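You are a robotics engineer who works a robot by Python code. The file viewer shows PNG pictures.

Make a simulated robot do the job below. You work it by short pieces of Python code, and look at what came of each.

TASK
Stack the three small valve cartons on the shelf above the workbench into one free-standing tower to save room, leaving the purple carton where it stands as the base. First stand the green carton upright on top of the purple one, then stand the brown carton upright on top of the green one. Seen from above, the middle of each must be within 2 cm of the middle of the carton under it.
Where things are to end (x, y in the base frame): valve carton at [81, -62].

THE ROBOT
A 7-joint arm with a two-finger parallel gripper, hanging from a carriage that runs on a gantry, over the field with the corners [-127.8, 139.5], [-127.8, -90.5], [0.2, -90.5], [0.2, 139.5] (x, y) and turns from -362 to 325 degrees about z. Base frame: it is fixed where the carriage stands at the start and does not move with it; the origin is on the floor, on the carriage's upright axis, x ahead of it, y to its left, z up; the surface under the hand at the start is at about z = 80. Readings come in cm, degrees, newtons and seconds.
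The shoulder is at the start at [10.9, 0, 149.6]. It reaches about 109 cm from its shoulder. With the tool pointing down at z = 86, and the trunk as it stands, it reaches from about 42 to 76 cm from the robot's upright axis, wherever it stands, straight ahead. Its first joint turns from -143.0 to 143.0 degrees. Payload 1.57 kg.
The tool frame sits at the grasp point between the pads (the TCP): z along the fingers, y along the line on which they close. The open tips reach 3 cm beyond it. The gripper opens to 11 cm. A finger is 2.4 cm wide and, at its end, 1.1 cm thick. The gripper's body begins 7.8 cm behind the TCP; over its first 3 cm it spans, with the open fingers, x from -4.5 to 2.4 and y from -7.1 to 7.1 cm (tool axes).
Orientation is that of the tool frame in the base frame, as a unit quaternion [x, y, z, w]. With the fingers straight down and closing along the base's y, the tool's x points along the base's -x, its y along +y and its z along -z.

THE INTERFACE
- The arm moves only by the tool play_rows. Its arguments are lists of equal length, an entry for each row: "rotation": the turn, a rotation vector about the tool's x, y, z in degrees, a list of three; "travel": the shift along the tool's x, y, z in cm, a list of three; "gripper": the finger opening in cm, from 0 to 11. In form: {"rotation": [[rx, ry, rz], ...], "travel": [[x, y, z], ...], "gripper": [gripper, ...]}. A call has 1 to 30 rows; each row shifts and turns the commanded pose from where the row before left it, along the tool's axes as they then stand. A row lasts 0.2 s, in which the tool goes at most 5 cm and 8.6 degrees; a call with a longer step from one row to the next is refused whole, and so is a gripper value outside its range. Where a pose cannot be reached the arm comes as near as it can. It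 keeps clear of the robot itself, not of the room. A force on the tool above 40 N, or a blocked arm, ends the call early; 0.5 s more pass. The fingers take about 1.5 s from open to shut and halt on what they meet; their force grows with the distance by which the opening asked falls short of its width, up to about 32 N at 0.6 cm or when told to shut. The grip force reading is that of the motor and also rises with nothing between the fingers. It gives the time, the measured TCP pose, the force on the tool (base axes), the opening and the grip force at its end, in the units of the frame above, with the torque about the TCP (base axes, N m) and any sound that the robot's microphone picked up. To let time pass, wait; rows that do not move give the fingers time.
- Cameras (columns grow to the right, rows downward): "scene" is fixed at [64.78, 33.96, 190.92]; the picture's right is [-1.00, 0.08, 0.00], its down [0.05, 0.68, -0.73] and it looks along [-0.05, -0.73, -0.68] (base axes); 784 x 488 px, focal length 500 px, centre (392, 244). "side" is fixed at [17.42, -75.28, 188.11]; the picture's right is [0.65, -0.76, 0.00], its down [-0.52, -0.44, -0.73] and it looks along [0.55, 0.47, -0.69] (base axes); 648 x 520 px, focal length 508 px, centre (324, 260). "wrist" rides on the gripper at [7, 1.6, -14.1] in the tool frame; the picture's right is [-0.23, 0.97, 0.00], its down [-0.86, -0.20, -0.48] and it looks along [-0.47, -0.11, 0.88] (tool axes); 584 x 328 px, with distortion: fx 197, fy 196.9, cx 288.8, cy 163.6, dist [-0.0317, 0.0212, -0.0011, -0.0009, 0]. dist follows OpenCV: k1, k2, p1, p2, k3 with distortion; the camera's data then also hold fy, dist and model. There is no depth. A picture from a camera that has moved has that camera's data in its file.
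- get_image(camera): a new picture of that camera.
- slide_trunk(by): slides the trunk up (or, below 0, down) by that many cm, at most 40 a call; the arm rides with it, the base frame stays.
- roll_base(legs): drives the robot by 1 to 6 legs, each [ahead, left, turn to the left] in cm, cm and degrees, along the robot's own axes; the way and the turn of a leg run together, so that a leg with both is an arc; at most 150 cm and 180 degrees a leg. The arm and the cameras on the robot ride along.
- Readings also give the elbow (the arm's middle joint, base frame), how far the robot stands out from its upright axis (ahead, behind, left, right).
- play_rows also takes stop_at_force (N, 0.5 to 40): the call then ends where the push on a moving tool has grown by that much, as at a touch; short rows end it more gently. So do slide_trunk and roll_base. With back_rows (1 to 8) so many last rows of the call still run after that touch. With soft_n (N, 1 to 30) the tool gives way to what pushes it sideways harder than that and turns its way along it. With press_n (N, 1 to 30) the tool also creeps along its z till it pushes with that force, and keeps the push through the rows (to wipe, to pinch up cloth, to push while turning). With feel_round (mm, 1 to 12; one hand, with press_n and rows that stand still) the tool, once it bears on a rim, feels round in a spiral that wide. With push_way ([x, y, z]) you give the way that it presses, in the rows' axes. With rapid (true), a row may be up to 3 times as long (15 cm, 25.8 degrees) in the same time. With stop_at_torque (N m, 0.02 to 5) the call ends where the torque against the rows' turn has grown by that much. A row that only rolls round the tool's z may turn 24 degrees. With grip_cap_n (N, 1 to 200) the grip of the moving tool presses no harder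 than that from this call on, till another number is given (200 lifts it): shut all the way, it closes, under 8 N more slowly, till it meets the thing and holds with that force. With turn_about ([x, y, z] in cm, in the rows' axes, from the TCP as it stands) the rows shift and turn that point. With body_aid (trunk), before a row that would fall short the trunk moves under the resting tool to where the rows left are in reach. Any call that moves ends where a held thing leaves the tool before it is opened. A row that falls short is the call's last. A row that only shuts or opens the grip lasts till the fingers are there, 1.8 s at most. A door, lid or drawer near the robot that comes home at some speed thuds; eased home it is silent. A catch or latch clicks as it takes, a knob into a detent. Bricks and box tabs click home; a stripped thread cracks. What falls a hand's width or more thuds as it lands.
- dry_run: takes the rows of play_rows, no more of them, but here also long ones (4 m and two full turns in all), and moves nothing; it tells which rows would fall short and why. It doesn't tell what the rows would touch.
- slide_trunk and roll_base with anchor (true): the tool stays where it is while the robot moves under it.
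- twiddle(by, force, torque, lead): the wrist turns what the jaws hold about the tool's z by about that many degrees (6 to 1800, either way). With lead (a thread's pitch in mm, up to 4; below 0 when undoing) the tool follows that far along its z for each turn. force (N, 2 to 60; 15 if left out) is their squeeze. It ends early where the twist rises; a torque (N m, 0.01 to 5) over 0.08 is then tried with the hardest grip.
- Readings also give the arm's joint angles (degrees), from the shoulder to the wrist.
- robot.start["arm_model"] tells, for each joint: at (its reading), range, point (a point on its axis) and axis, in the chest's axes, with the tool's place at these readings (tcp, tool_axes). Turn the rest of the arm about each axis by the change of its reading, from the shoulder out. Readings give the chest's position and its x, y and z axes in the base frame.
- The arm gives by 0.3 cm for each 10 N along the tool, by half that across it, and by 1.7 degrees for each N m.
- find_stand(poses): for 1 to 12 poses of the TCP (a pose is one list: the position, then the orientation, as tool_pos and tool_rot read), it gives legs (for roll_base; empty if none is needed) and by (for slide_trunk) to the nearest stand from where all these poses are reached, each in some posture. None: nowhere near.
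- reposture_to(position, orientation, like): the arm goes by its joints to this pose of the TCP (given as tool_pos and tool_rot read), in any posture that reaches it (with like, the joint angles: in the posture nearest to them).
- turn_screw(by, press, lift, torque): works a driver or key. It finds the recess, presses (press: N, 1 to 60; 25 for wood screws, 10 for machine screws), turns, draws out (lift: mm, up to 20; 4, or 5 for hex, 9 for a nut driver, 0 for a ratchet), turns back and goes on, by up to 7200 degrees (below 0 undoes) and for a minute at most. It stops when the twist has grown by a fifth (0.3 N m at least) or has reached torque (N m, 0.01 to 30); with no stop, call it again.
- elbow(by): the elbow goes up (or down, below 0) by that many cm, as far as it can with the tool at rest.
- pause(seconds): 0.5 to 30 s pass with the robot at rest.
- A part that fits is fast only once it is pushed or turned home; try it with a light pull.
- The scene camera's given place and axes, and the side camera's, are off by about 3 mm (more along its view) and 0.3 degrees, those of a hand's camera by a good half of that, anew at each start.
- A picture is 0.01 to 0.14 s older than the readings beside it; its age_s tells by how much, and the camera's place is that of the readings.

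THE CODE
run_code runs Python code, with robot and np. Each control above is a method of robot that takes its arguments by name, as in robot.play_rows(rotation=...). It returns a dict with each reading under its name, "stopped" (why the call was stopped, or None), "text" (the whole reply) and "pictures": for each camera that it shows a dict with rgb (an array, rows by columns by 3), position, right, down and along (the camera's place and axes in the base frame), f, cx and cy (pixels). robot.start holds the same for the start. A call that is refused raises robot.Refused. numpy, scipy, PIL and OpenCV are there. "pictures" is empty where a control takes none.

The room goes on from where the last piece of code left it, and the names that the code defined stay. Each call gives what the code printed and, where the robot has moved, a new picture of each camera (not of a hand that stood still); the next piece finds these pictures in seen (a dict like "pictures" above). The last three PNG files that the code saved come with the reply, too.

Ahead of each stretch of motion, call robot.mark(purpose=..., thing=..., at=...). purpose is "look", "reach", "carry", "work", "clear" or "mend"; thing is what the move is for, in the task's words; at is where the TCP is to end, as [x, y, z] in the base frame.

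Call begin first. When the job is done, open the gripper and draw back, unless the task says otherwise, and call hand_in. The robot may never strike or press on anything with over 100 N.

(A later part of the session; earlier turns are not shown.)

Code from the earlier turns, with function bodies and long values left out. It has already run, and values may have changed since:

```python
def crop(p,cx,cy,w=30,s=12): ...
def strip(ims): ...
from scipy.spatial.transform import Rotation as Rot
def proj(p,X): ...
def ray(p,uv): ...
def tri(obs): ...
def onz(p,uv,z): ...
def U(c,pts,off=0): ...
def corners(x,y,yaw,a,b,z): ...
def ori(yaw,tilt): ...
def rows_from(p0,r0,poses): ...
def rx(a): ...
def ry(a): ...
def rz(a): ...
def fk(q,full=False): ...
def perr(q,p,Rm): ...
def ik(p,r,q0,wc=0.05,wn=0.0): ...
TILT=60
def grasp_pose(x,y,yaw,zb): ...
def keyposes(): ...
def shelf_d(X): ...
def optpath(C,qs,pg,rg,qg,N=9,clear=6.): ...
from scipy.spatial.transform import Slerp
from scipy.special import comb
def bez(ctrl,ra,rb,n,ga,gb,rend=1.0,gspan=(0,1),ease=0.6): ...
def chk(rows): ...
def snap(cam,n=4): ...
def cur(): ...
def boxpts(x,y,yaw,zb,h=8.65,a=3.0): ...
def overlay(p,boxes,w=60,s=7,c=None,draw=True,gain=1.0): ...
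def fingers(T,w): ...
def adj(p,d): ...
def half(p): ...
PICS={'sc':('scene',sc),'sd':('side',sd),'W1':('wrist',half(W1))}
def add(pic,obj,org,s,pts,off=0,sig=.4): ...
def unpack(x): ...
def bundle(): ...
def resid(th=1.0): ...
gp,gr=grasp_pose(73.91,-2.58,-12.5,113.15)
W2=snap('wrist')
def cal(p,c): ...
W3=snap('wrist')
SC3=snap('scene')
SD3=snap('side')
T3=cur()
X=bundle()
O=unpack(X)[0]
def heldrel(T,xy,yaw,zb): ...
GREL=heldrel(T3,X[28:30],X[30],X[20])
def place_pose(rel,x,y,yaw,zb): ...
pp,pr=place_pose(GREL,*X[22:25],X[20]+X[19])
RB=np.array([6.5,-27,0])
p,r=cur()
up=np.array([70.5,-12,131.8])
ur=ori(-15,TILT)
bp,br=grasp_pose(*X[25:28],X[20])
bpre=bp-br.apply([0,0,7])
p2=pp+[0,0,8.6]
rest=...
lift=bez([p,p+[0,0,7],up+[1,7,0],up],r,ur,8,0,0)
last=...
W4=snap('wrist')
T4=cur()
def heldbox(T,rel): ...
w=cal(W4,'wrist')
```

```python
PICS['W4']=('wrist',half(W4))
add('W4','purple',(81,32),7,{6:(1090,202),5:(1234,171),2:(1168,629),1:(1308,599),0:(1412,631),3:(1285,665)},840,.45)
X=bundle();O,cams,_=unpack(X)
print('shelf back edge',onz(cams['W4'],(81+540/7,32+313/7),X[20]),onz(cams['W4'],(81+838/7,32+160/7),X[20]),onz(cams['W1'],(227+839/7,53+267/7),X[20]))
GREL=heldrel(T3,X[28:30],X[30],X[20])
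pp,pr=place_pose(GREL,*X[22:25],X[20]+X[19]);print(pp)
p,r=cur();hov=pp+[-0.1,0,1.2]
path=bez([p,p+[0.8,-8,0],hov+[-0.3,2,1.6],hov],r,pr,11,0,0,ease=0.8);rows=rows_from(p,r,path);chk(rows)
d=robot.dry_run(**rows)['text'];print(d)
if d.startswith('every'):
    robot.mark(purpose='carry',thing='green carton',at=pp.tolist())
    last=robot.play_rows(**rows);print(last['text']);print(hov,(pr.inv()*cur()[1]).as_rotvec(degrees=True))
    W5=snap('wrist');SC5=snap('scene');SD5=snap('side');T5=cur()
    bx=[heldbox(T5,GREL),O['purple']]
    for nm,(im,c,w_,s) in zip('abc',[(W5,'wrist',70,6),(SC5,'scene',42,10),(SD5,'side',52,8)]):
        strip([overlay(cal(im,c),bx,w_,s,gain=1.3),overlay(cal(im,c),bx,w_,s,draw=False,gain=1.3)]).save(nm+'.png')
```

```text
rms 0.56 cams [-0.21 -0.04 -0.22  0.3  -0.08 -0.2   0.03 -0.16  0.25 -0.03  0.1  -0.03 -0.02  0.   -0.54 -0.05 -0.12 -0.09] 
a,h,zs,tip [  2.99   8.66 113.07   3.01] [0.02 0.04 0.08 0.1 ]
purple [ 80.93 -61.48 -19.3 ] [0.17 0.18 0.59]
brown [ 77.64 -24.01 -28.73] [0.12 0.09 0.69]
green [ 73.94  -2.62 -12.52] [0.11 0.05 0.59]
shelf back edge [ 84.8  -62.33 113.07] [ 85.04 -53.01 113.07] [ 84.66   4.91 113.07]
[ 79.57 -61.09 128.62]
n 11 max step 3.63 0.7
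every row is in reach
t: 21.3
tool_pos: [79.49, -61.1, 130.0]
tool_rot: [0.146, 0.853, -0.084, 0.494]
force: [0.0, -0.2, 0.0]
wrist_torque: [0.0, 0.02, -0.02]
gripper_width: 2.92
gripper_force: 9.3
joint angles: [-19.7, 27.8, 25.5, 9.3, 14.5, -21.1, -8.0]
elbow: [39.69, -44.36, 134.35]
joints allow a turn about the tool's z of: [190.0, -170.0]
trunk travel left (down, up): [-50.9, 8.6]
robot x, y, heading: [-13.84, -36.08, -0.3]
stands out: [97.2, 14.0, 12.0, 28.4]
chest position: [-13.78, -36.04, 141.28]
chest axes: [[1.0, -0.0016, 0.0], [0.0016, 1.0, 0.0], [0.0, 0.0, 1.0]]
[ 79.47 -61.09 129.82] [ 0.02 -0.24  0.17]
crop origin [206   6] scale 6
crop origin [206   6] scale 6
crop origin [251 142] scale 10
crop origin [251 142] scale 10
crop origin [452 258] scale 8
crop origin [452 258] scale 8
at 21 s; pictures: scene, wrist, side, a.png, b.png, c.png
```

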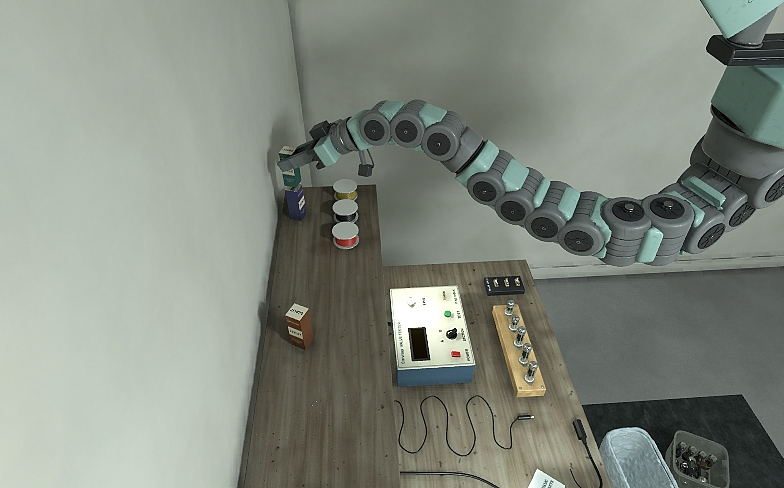

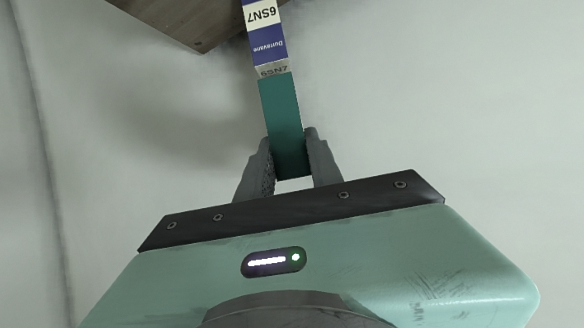

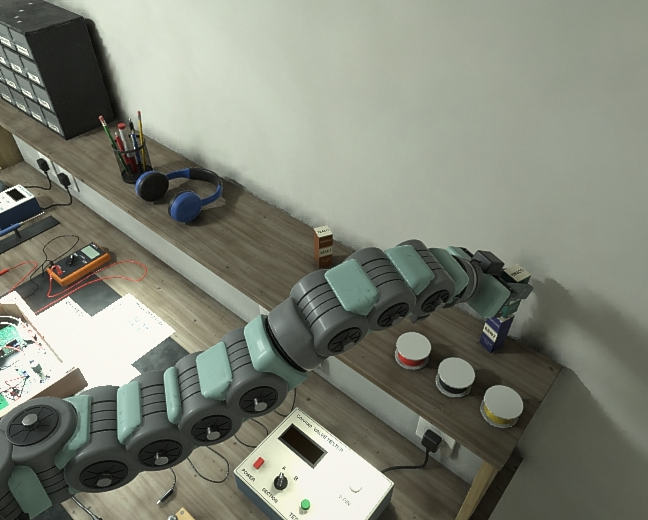

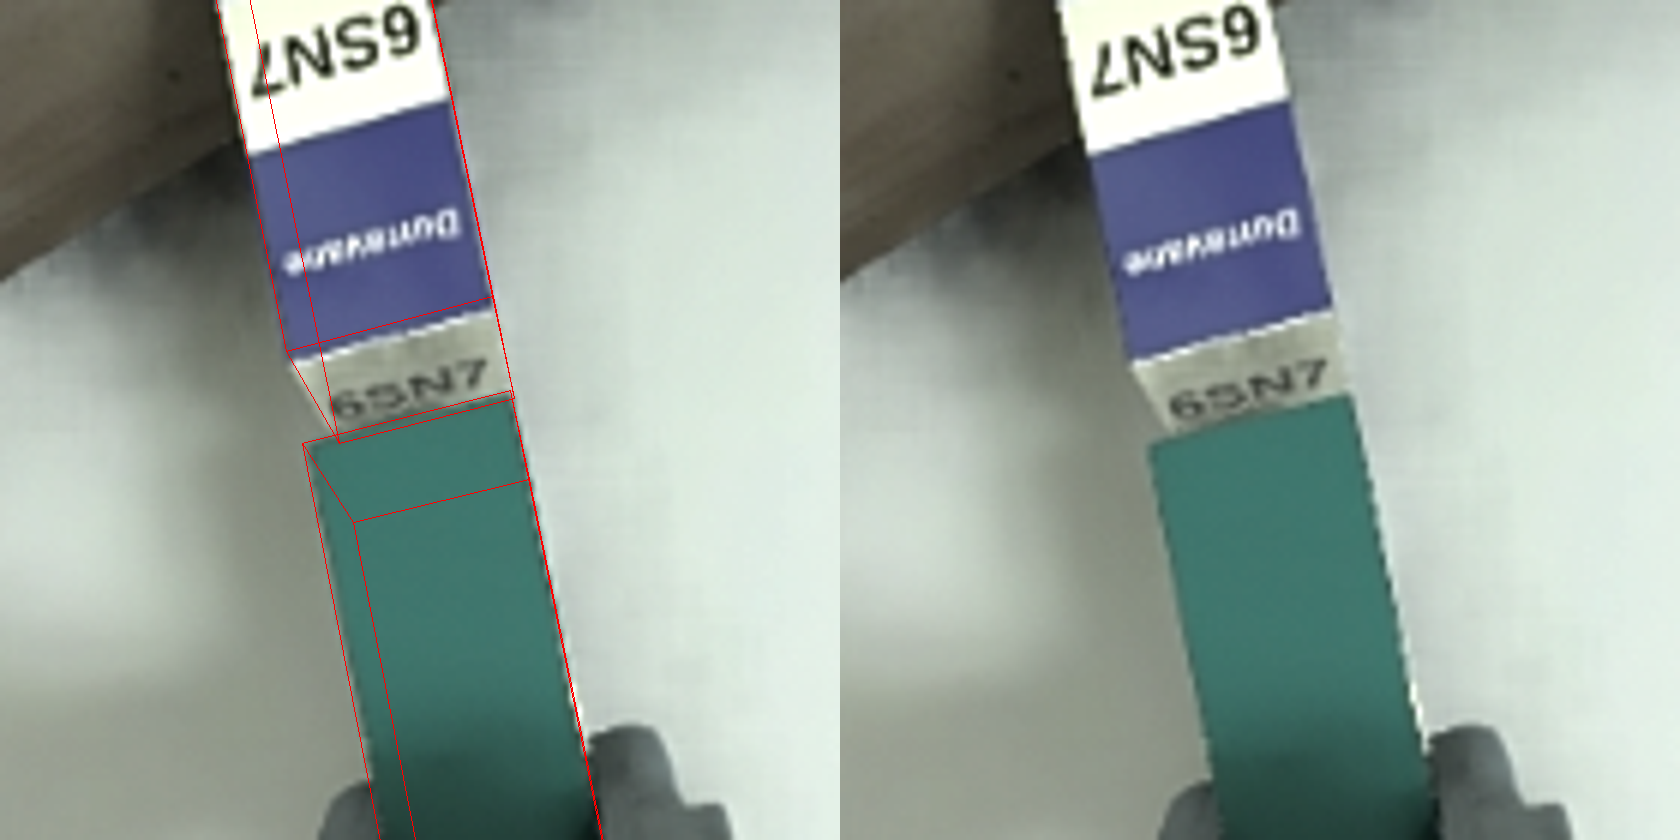

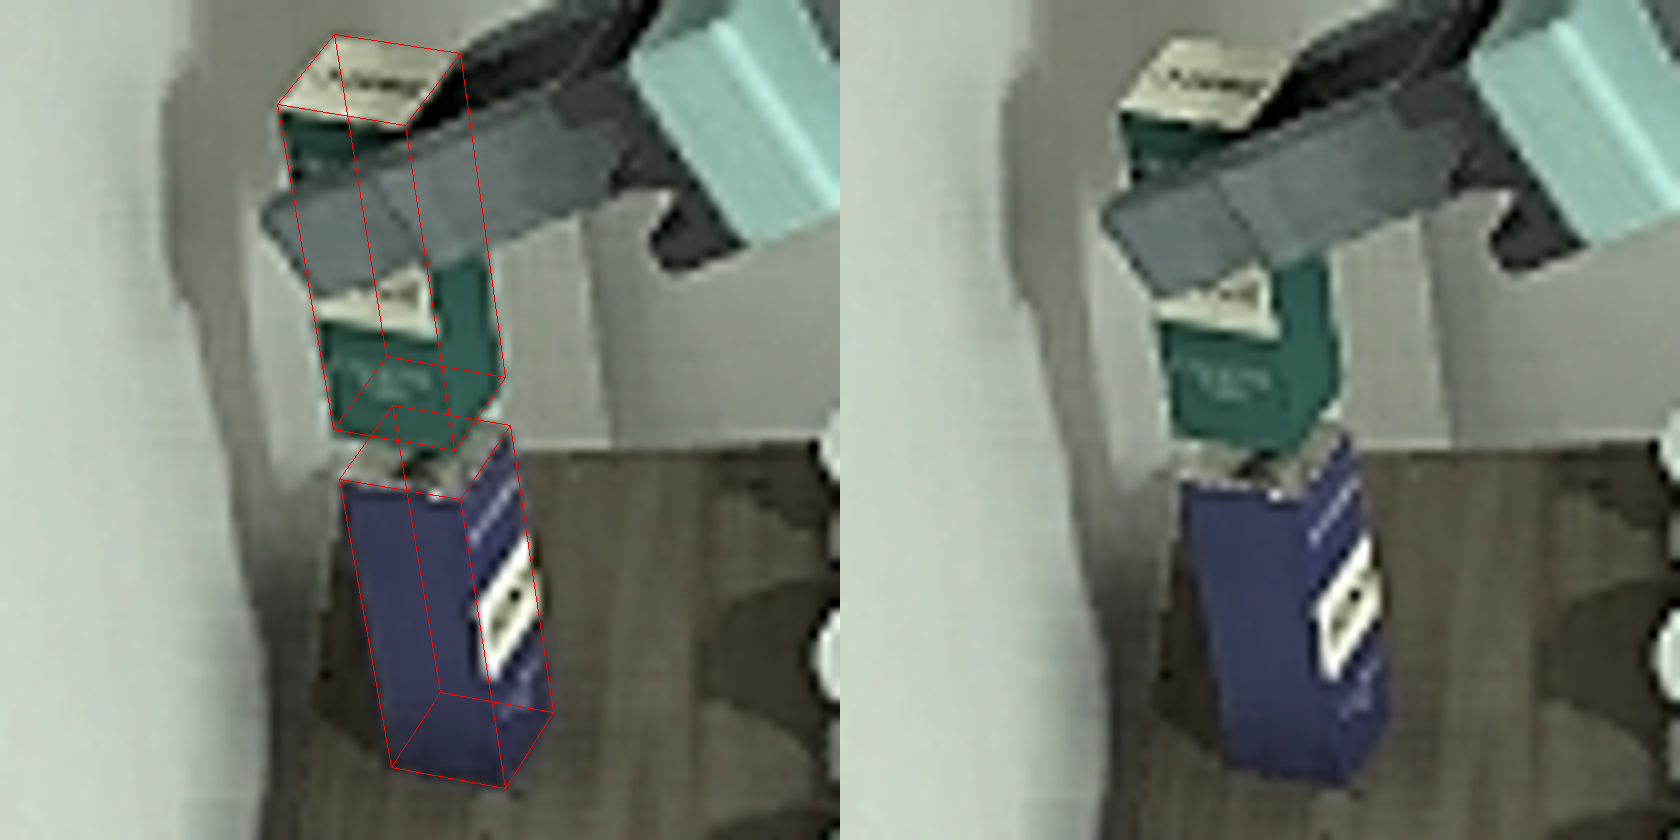

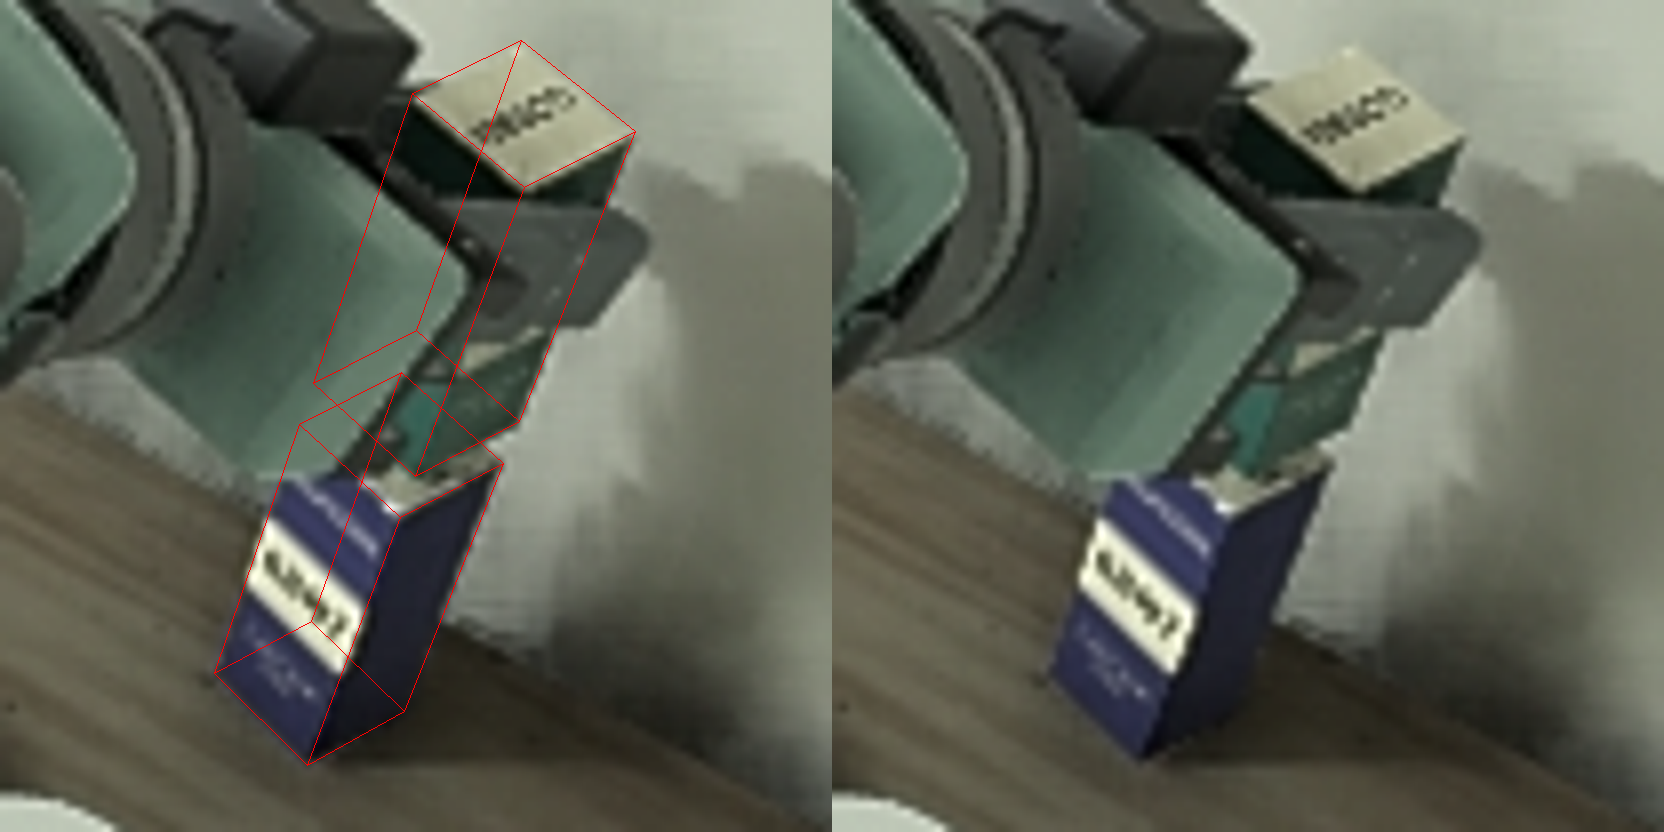

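```python
p,r=cur()
dz=np.cumsum([.3,.3,.2,.15,.1,.08]+[.06]*8)
path=[(p+[0.07*min(1,d/0.8),0,-d],r,0) for d in dz]
robot.mark(purpose='carry',thing='green carton',at=pp.tolist())
last=robot.play_rows(**rows_from(p,r,path),stop_at_force=2.0);print(last['text']);print(pp)
def look(bx):
    global Wn,SCn,SDn
    Wn=snap('wrist');SCn=snap('scene');SDn=snap('side')
    for nm,(im,c,w_,s) in zip('abc',[(Wn,'wrist',70,6),(SCn,'scene',52,8),(SDn,'side',70,6)]):
        cc=np.array([285,100]) if c=='wrist' else None
        strip([overlay(cal(im,c),bx,w_,s,c=cc,gain=1.3),overlay(cal(im,c),bx,w_,s,c=cc,draw=False,gain=1.3)]).save(nm+'.png')
T6=cur();look([heldbox(T6,GREL),O['purple']])
```

```text
t: 23.7
tool_pos: [79.63, -61.1, 128.89]
tool_rot: [0.146, 0.853, -0.083, 0.493]
force: [0.3, -0.8, 0.5]
wrist_torque: [-0.01, -0.01, 0.01]
gripper_width: 2.92
gripper_force: 8.5
joint angles: [-20.9, 27.5, 26.2, 8.9, 15.4, -20.5, -8.3]
elbow: [39.44, -44.4, 133.7]
joints allow a turn about the tool's z of: [190.0, -170.0]
trunk travel left (down, up): [-50.9, 8.6]
robot x, y, heading: [-13.84, -36.08, -0.3]
stands out: [97.2, 14.0, 12.4, 28.4]
chest position: [-13.78, -36.04, 141.28]
chest axes: [[1.0, -0.0016, 0.0001], [0.0016, 1.0, 0.0], [-0.0001, 0.0, 1.0]]
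stopped in row 9: the force on the tool changed by as much as was asked; the commanded pose now lies on the row's line, as far along as the tool got
[ 79.57 -61.09 128.62]
crop origin [215  30] scale 6
crop origin [215  30] scale 6
crop origin [241 134] scale 8
crop origin [241 134] scale 8
crop origin [433 242] scale 6
crop origin [433 242] scale 6
at 24 s; pictures: scene, wrist, side, a.png, b.png, c.png
```

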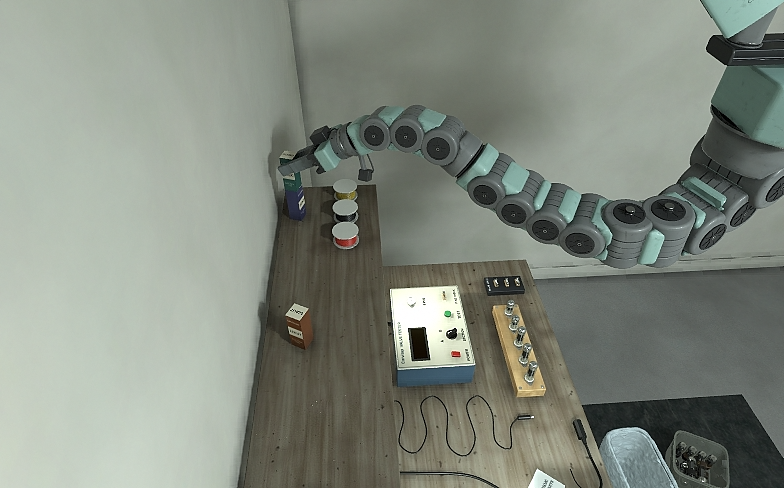

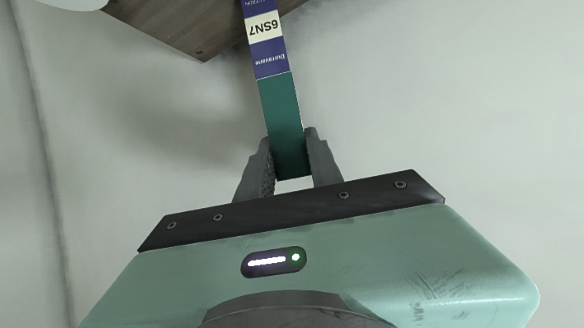

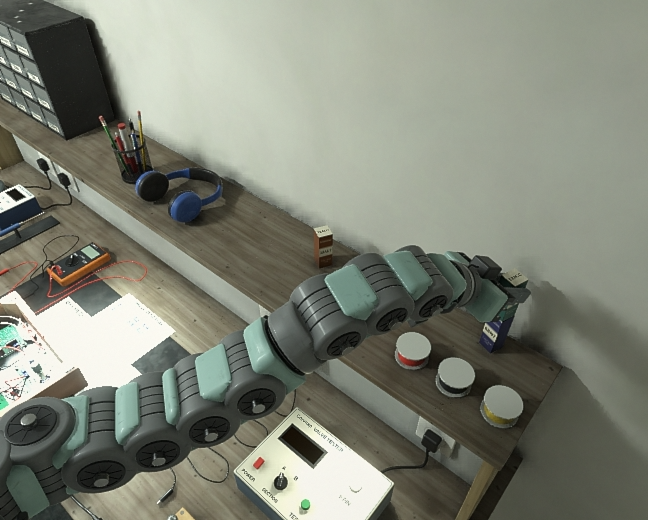

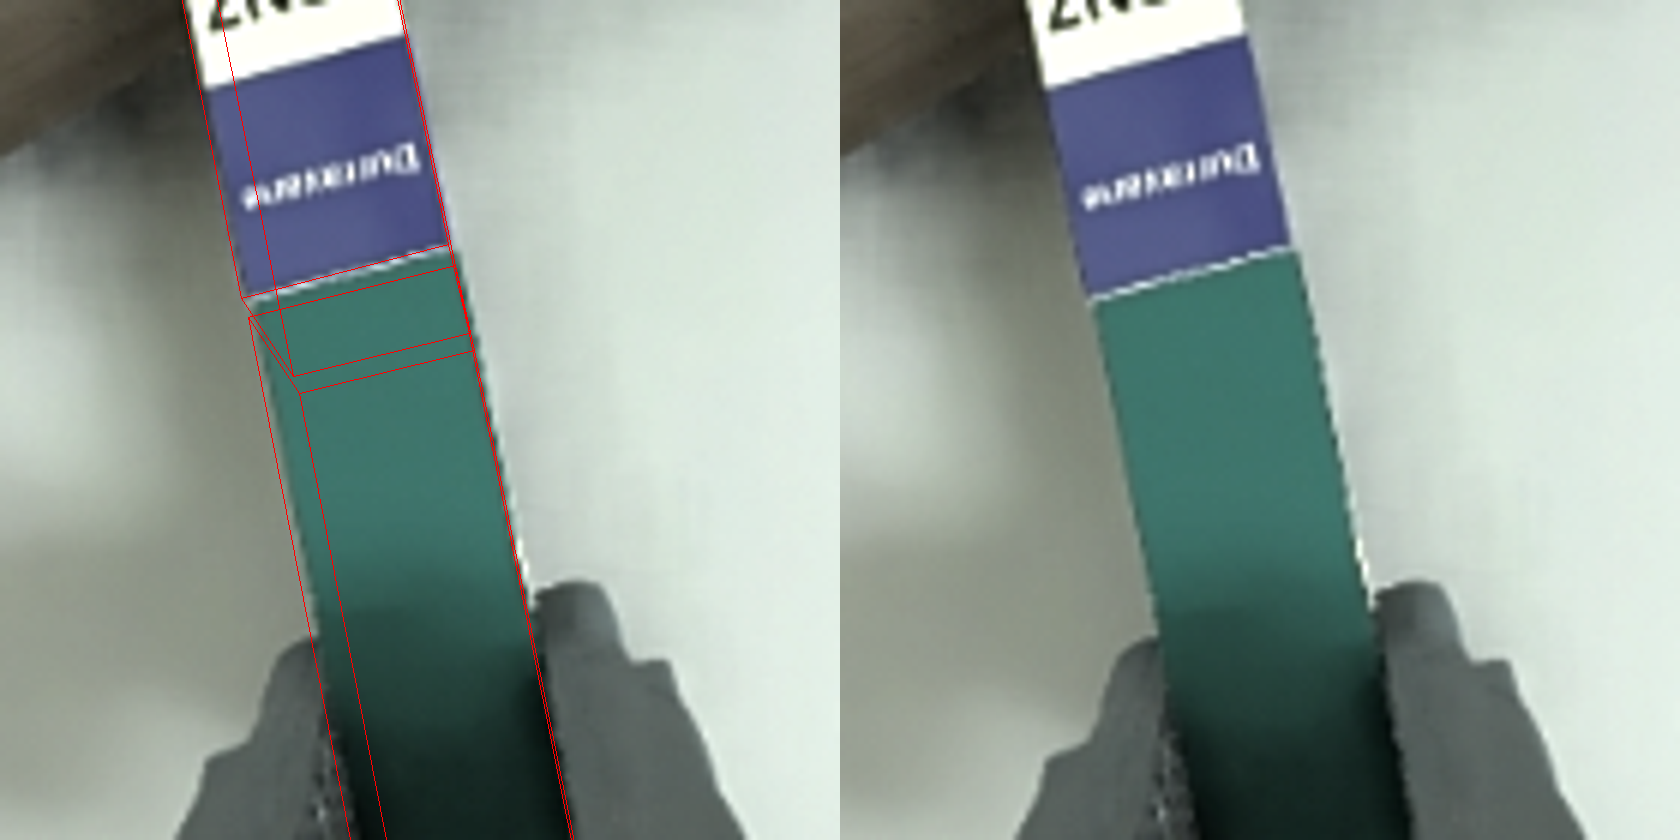

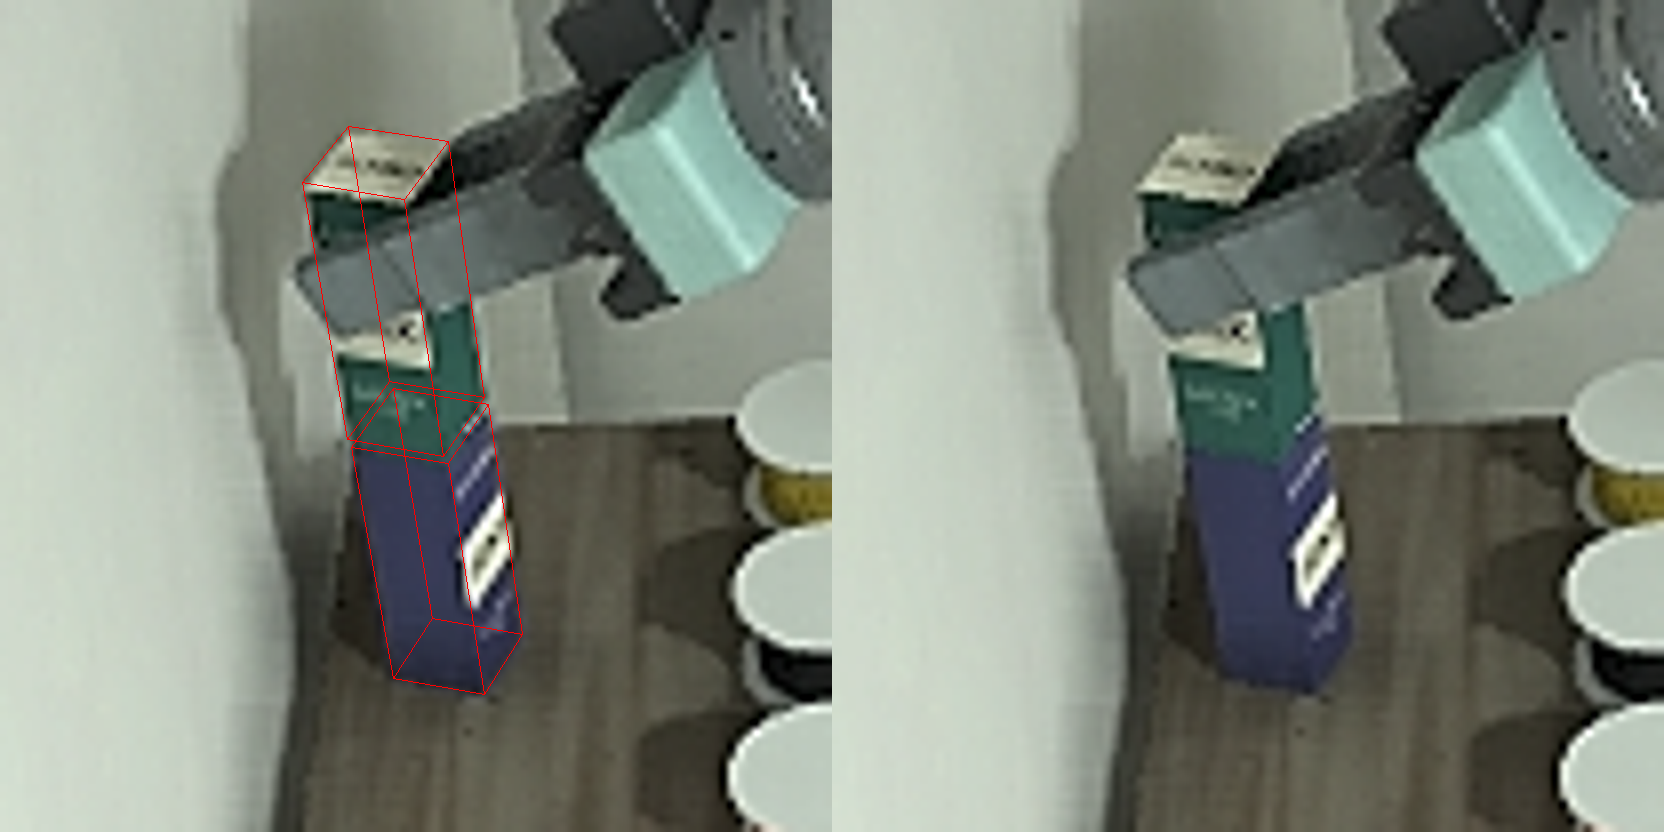

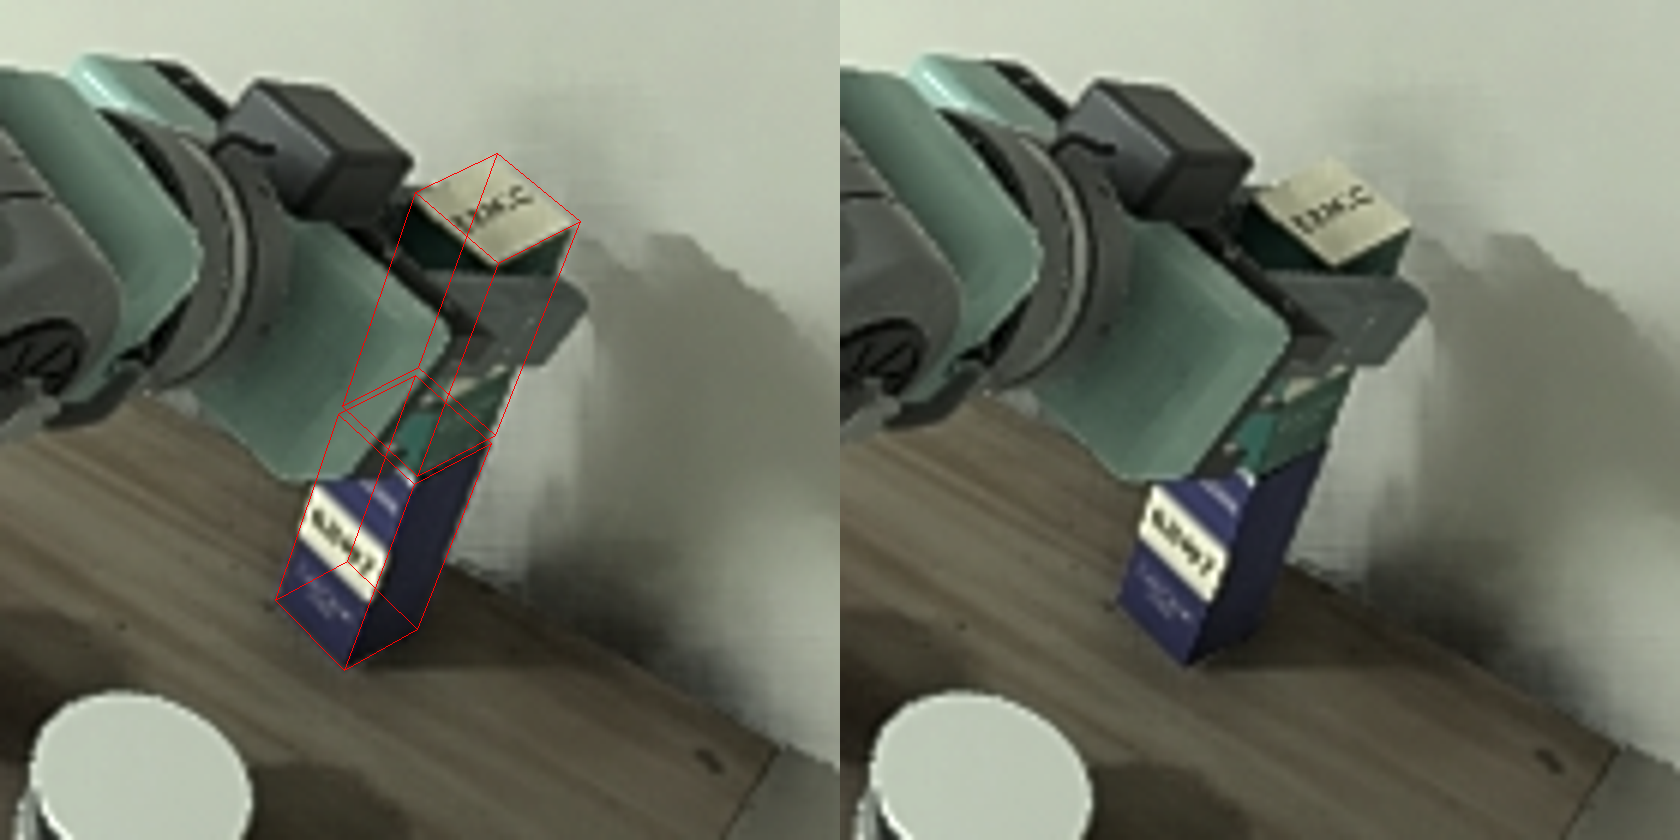

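```python
def polypath(Xp,ra,rb,n,ga,gb,rspan=(0,1),gspan=(0,1),ease=0.8):
    L=np.r_[0,np.cumsum(np.linalg.norm(np.diff(Xp,axis=0),axis=1))]
    u=np.arange(1,n+1)/n;s=u-ease*np.sin(2*np.pi*u)/(2*np.pi);sl=Slerp([0,1],Rot.concatenate([ra,rb]))
    return [(np.array([np.interp(a*L[-1],L,Xp[:,j]) for j in range(3)]),sl(float(np.interp(a,rspan,[0,1]))),float(np.interp(a,gspan,[ga,gb]))) for a in s]
def bz(ctrl):
    ctrl=np.array(ctrl,float);k=len(ctrl)-1;t=np.linspace(0,1,200)
    return sum(comb(k,i)*(t**i*(1-t)**(k-i))[:,None]*ctrl[i] for i in range(k+1))
def boxdist(Xp,x,y,yaw,z0,z1):
    L=Rot.from_euler('z',-yaw,degrees=True).apply(Xp-[x,y,(z0+z1)/2]);return np.linalg.norm(np.maximum(np.abs(L)-[1.5,1.5,(z1-z0)/2],0),axis=1).min()
def fpts(p,r,w): return p+r.apply([[x,s*(w/2+t),z] for x in(-1.2,0,1.2) for s in(1,-1) for t in(0,.55,1.1) for z in np.arange(-7,3.1,.5)])
p,r=cur();bp,br=grasp_pose(*X[25:28],X[20]);bpre=bp-br.apply([0,0,8])
a=p-r.apply([0,0,4.5])
Xp=np.vstack([bz([p,a]),bz([a,a-r.apply([0,0,7]),bpre+[-1.5,-9,5],bpre])])
path=polypath(Xp,r,br,20,5.0,6.5,(.2,.9),(.02,.1))
fine=polypath(Xp,r,br,80,5.0,6.5,(.2,.9),(.02,.1))
c1=np.array([boxdist(fpts(*f),*X[22:25],113,130.5) for f in fine]);c2=np.array([boxdist(fpts(*f),*X[25:28],113,121.8) for f in fine])
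print(c1[:26],c2.min())
rows=rows_from(p,r,[(p,r,3.6),(p,r,5.0)]+path);chk(rows)
d=robot.dry_run(**rows)['text'];print(d)
if d.startswith('every') and c1.min()>0.8 and c2.min()>2:
    robot.mark(purpose='clear',thing='green carton',at=p.tolist())
    last=robot.play_rows(rotation=[[0,0,0]]*2,travel=[[0,0,0]]*2,gripper=[3.6,5.0]);print(last['text'])
    look([boxpts(*X[22:25],X[20]+X[19],X[19]),O['purple']])
```

```text
[0.93 0.93 0.93 0.93 0.93 0.93 0.94 0.97 1.02 1.07 1.12 1.18 1.24 1.32 1.39 1.48 1.59 1.83 2.15 2.39 2.67 3.02 3.43 3.91 4.41 4.92] 3.1449782987986192
n 22 max step 4.2 1.2
every row is in reach
t: 24.8
tool_pos: [79.63, -61.1, 128.88]
tool_rot: [0.146, 0.853, -0.083, 0.493]
force: [0.8, -0.5, 0.5]
mean force: [-0.05, 0.04, 0.06]
wrist_torque: [-0.03, 0.0, 0.0]
gripper_width: 5.04
gripper_force: 0.0
joint angles: [-20.9, 27.5, 26.2, 8.9, 15.4, -20.5, -8.3]
elbow: [39.44, -44.4, 133.7]
joints allow a turn about the tool's z of: [190.0, -170.0]
trunk travel left (down, up): [-50.9, 8.6]
robot x, y, heading: [-13.84, -36.08, -0.3]
stands out: [97.6, 14.0, 12.4, 29.4]
chest position: [-13.78, -36.04, 141.28]
chest axes: [[1.0, -0.0016, 0.0], [0.0016, 1.0, 0.0], [0.0, 0.0, 1.0]]
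crop origin [215  30] scale 6
crop origin [215  30] scale 6
crop origin [241 134] scale 8
crop origin [241 134] scale 8
crop origin [433 242] scale 6
crop origin [433 242] scale 6
at 25 s; pictures: scene, wrist, side, a.png, b.png, c.png
```

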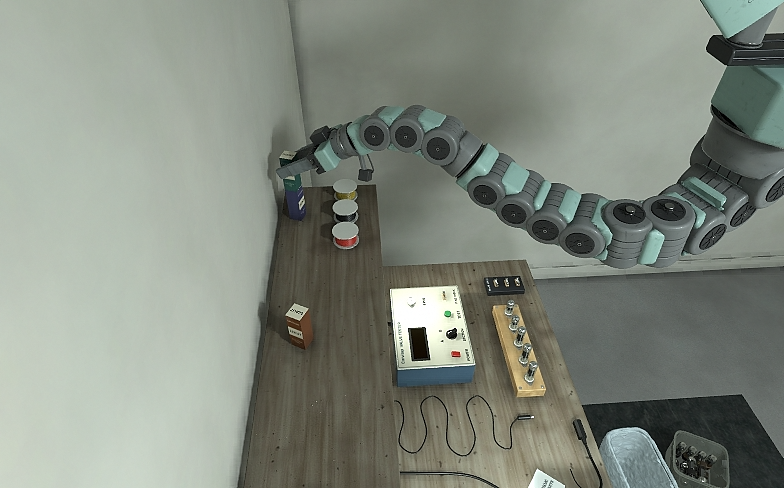

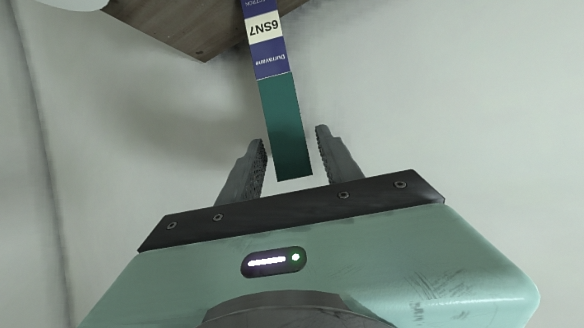

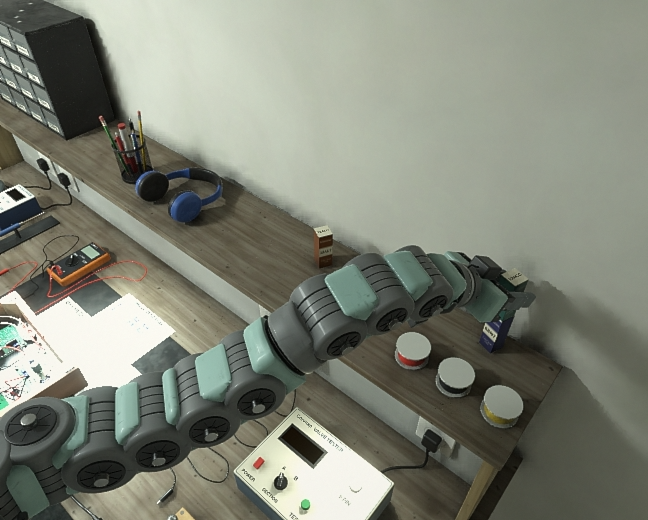

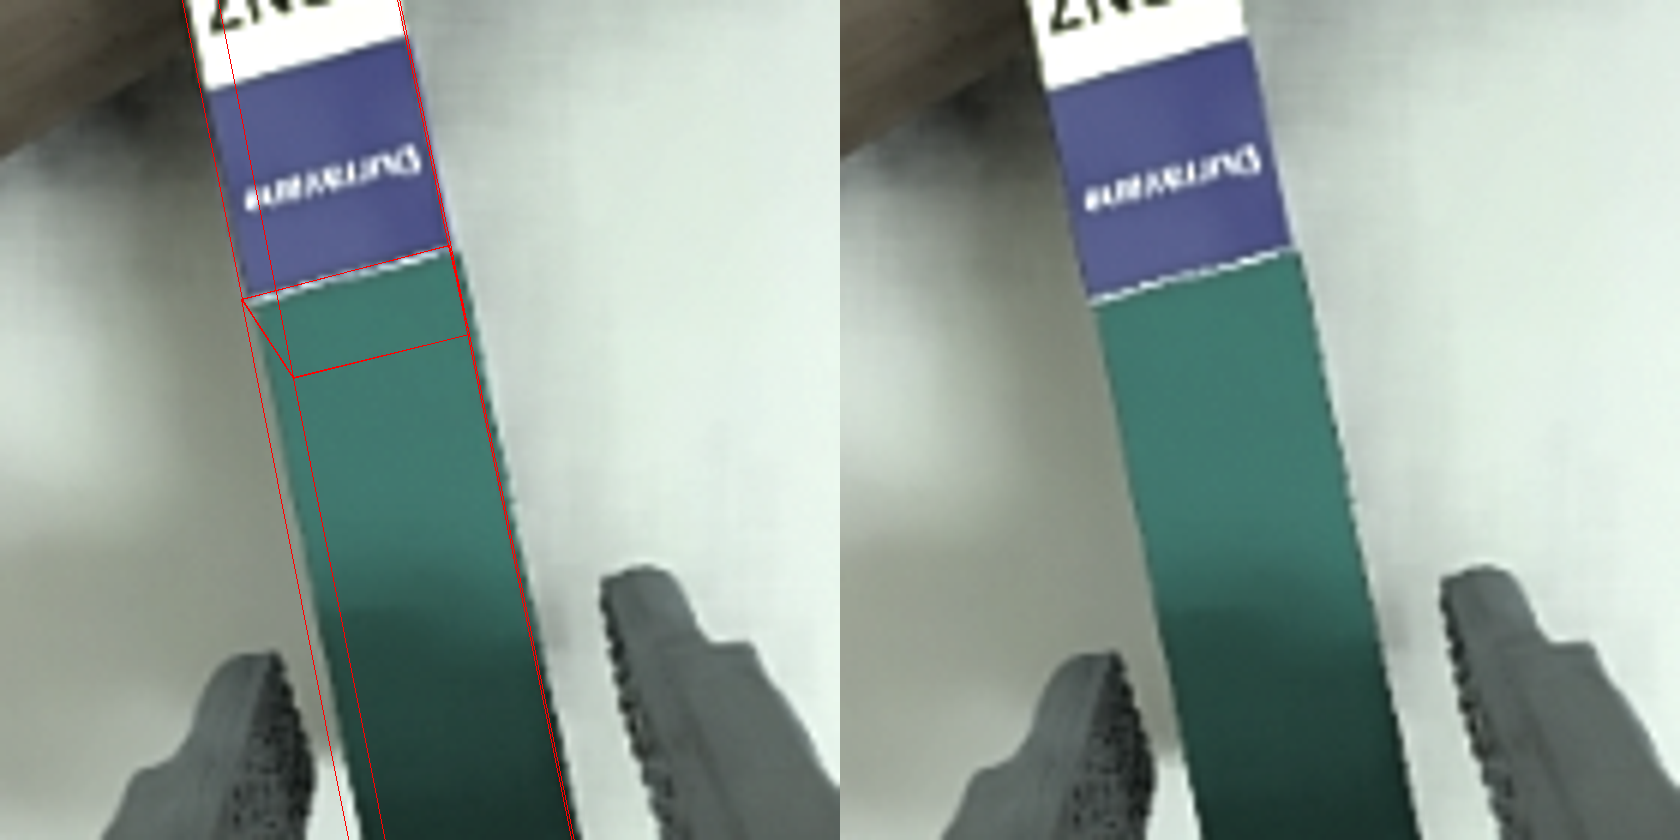

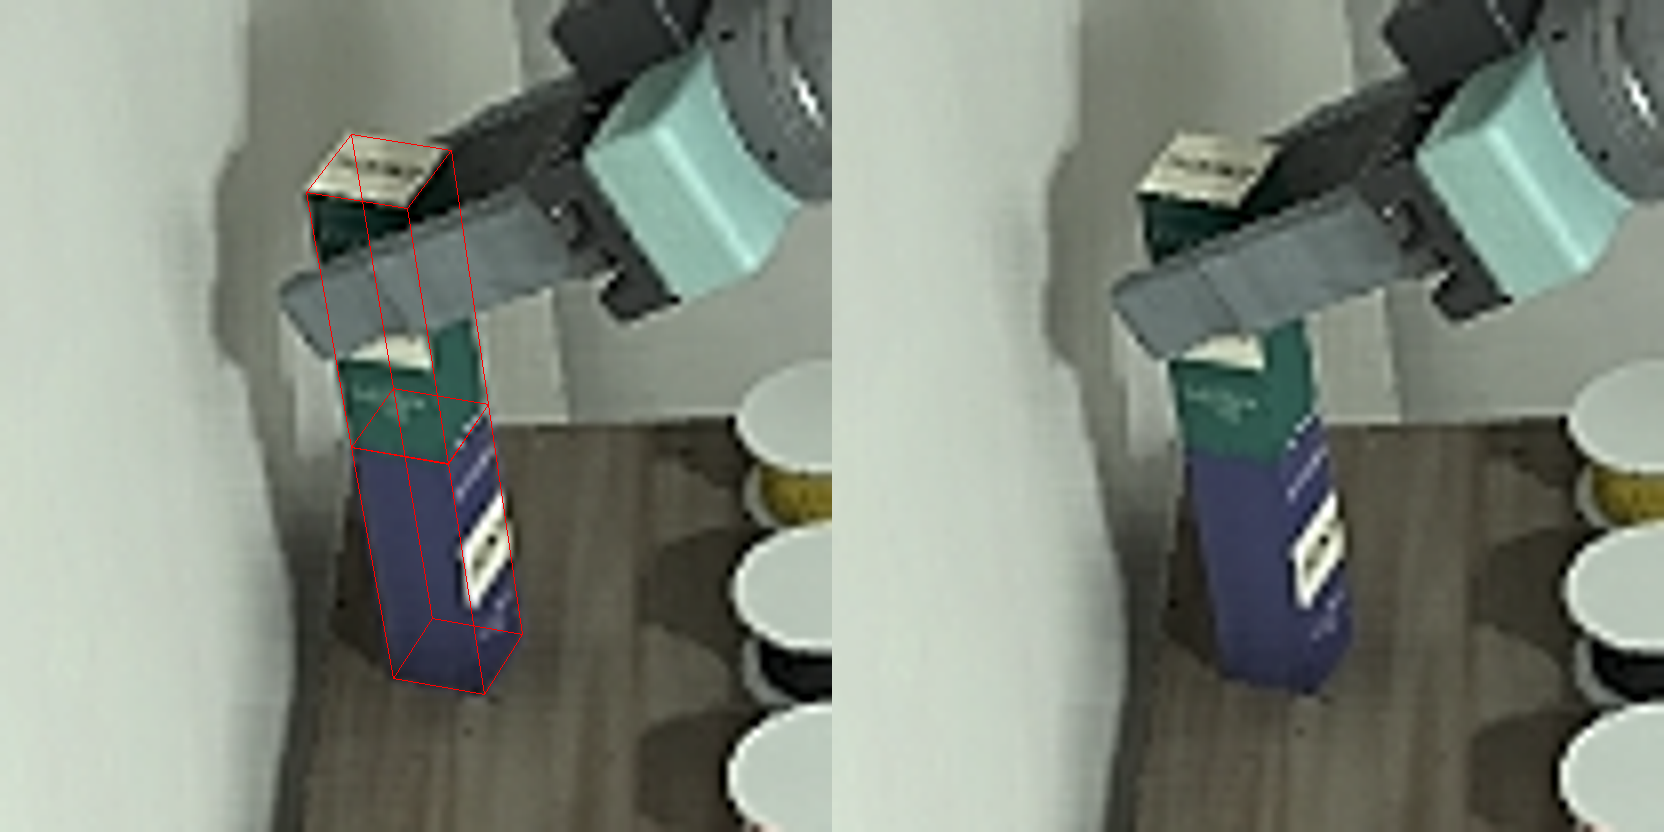

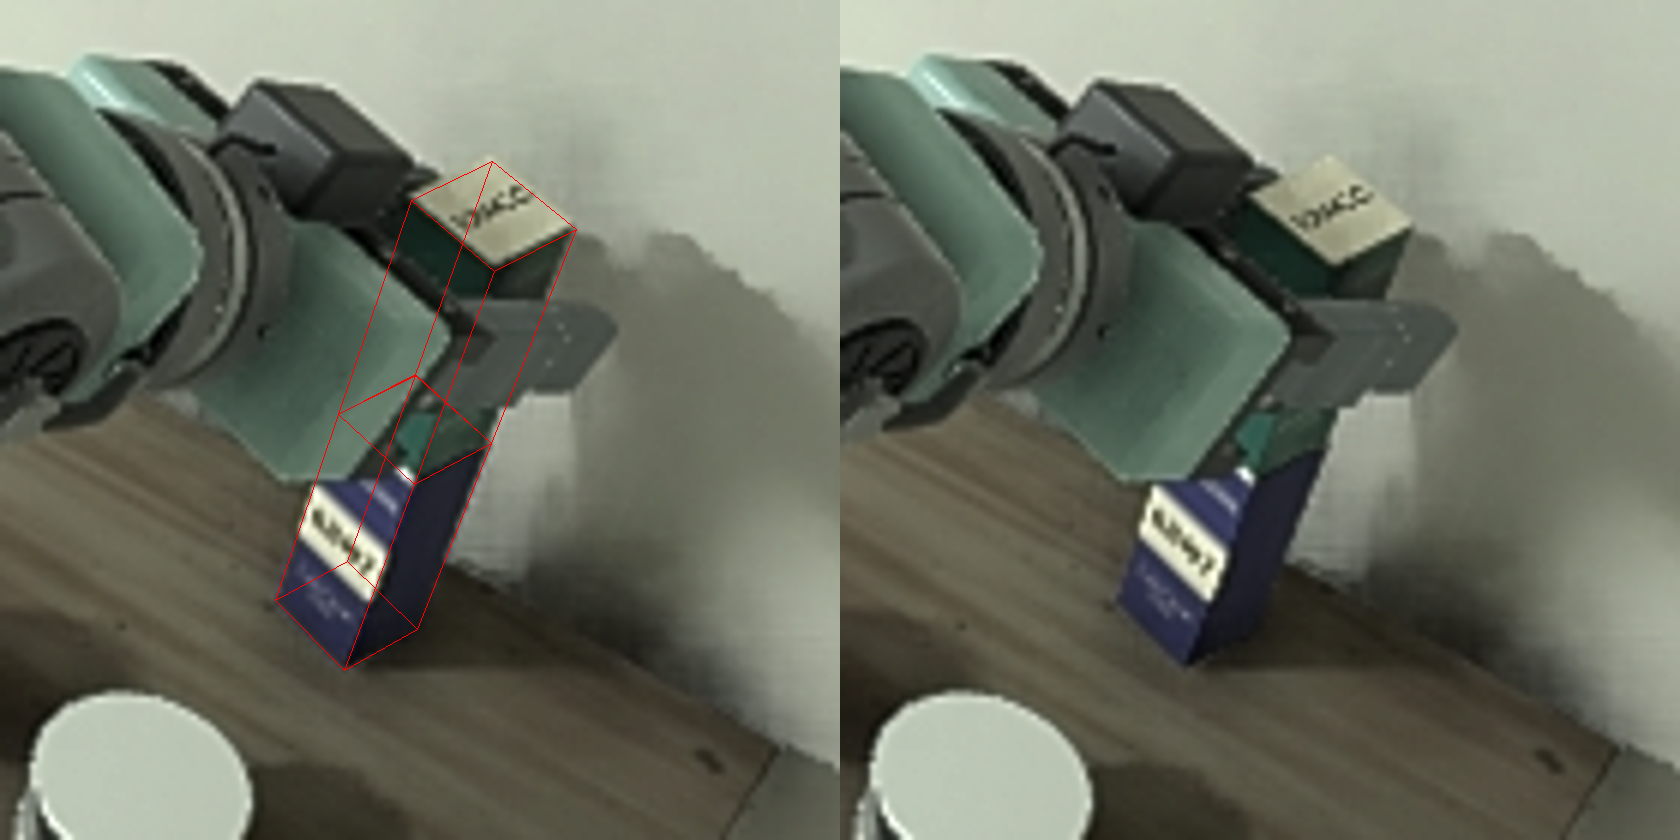

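```python
robot.mark(purpose='reach',thing='brown carton',at=bp.tolist())
last=robot.play_rows(**rows_from(p,r,path));print(last['text']);print(bpre,(br.inv()*cur()[1]).as_rotvec(degrees=True))
W7=snap('wrist');SC7=snap('scene');SD7=snap('side');T7=cur()
w=cal(W7,'wrist')
strip([overlay(w,[O['brown']],52,8,gain=1.3),overlay(w,[O['brown']],52,8,draw=False,gain=1.3)]).save('a.png')
bx=[boxpts(*X[22:25],X[20]+X[19],X[19]),O['purple']]
strip([overlay(cal(SC7,'scene'),bx,42,10,draw=False,gain=1.3),overlay(cal(SD7,'side'),bx,52,8,draw=False,gain=1.3)]).save('b.png')
F=fingers(T7,last['gripper_width'])
strip([overlay(cal(SC7,'scene'),[O['brown']]+F,60,7),overlay(cal(SD7,'side'),[O['brown']]+F,60,7)]).save('c.png')
```

```text
t: 29.8
tool_pos: [70.14, -20.15, 123.6]
tool_rot: [0.213, 0.841, -0.125, 0.482]
force: [-0.8, -1.3, 0.7]
wrist_torque: [-0.04, 0.01, 0.0]
gripper_width: 6.44
gripper_force: 0.0
joint angles: [-58.8, 20.4, 24.0, 16.3, -21.9, -30.7, 41.6]
elbow: [32.59, -15.69, 126.05]
joints allow a turn about the tool's z of: [130.0, -210.0]
trunk travel left (down, up): [-50.9, 8.6]
robot x, y, heading: [-13.84, -36.08, -0.3]
stands out: [88.8, 14.0, 33.3, 12.1]
chest position: [-13.78, -36.05, 141.24]
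chest axes: [[1.0, -0.0016, 0.0], [0.0016, 1.0, -0.0001], [0.0, 0.0001, 1.0]]
[ 70.35 -20.01 123.87] [ 0.02  0.29 -0.31]
crop origin [237  60] scale 8
crop origin [237  60] scale 8
crop origin [251 144] scale 10
crop origin [451 260] scale 8
crop origin [273 262] scale 7
crop origin [229 177] scale 7
at 30 s; pictures: scene, wrist, side, a.png, b.png, c.png
```

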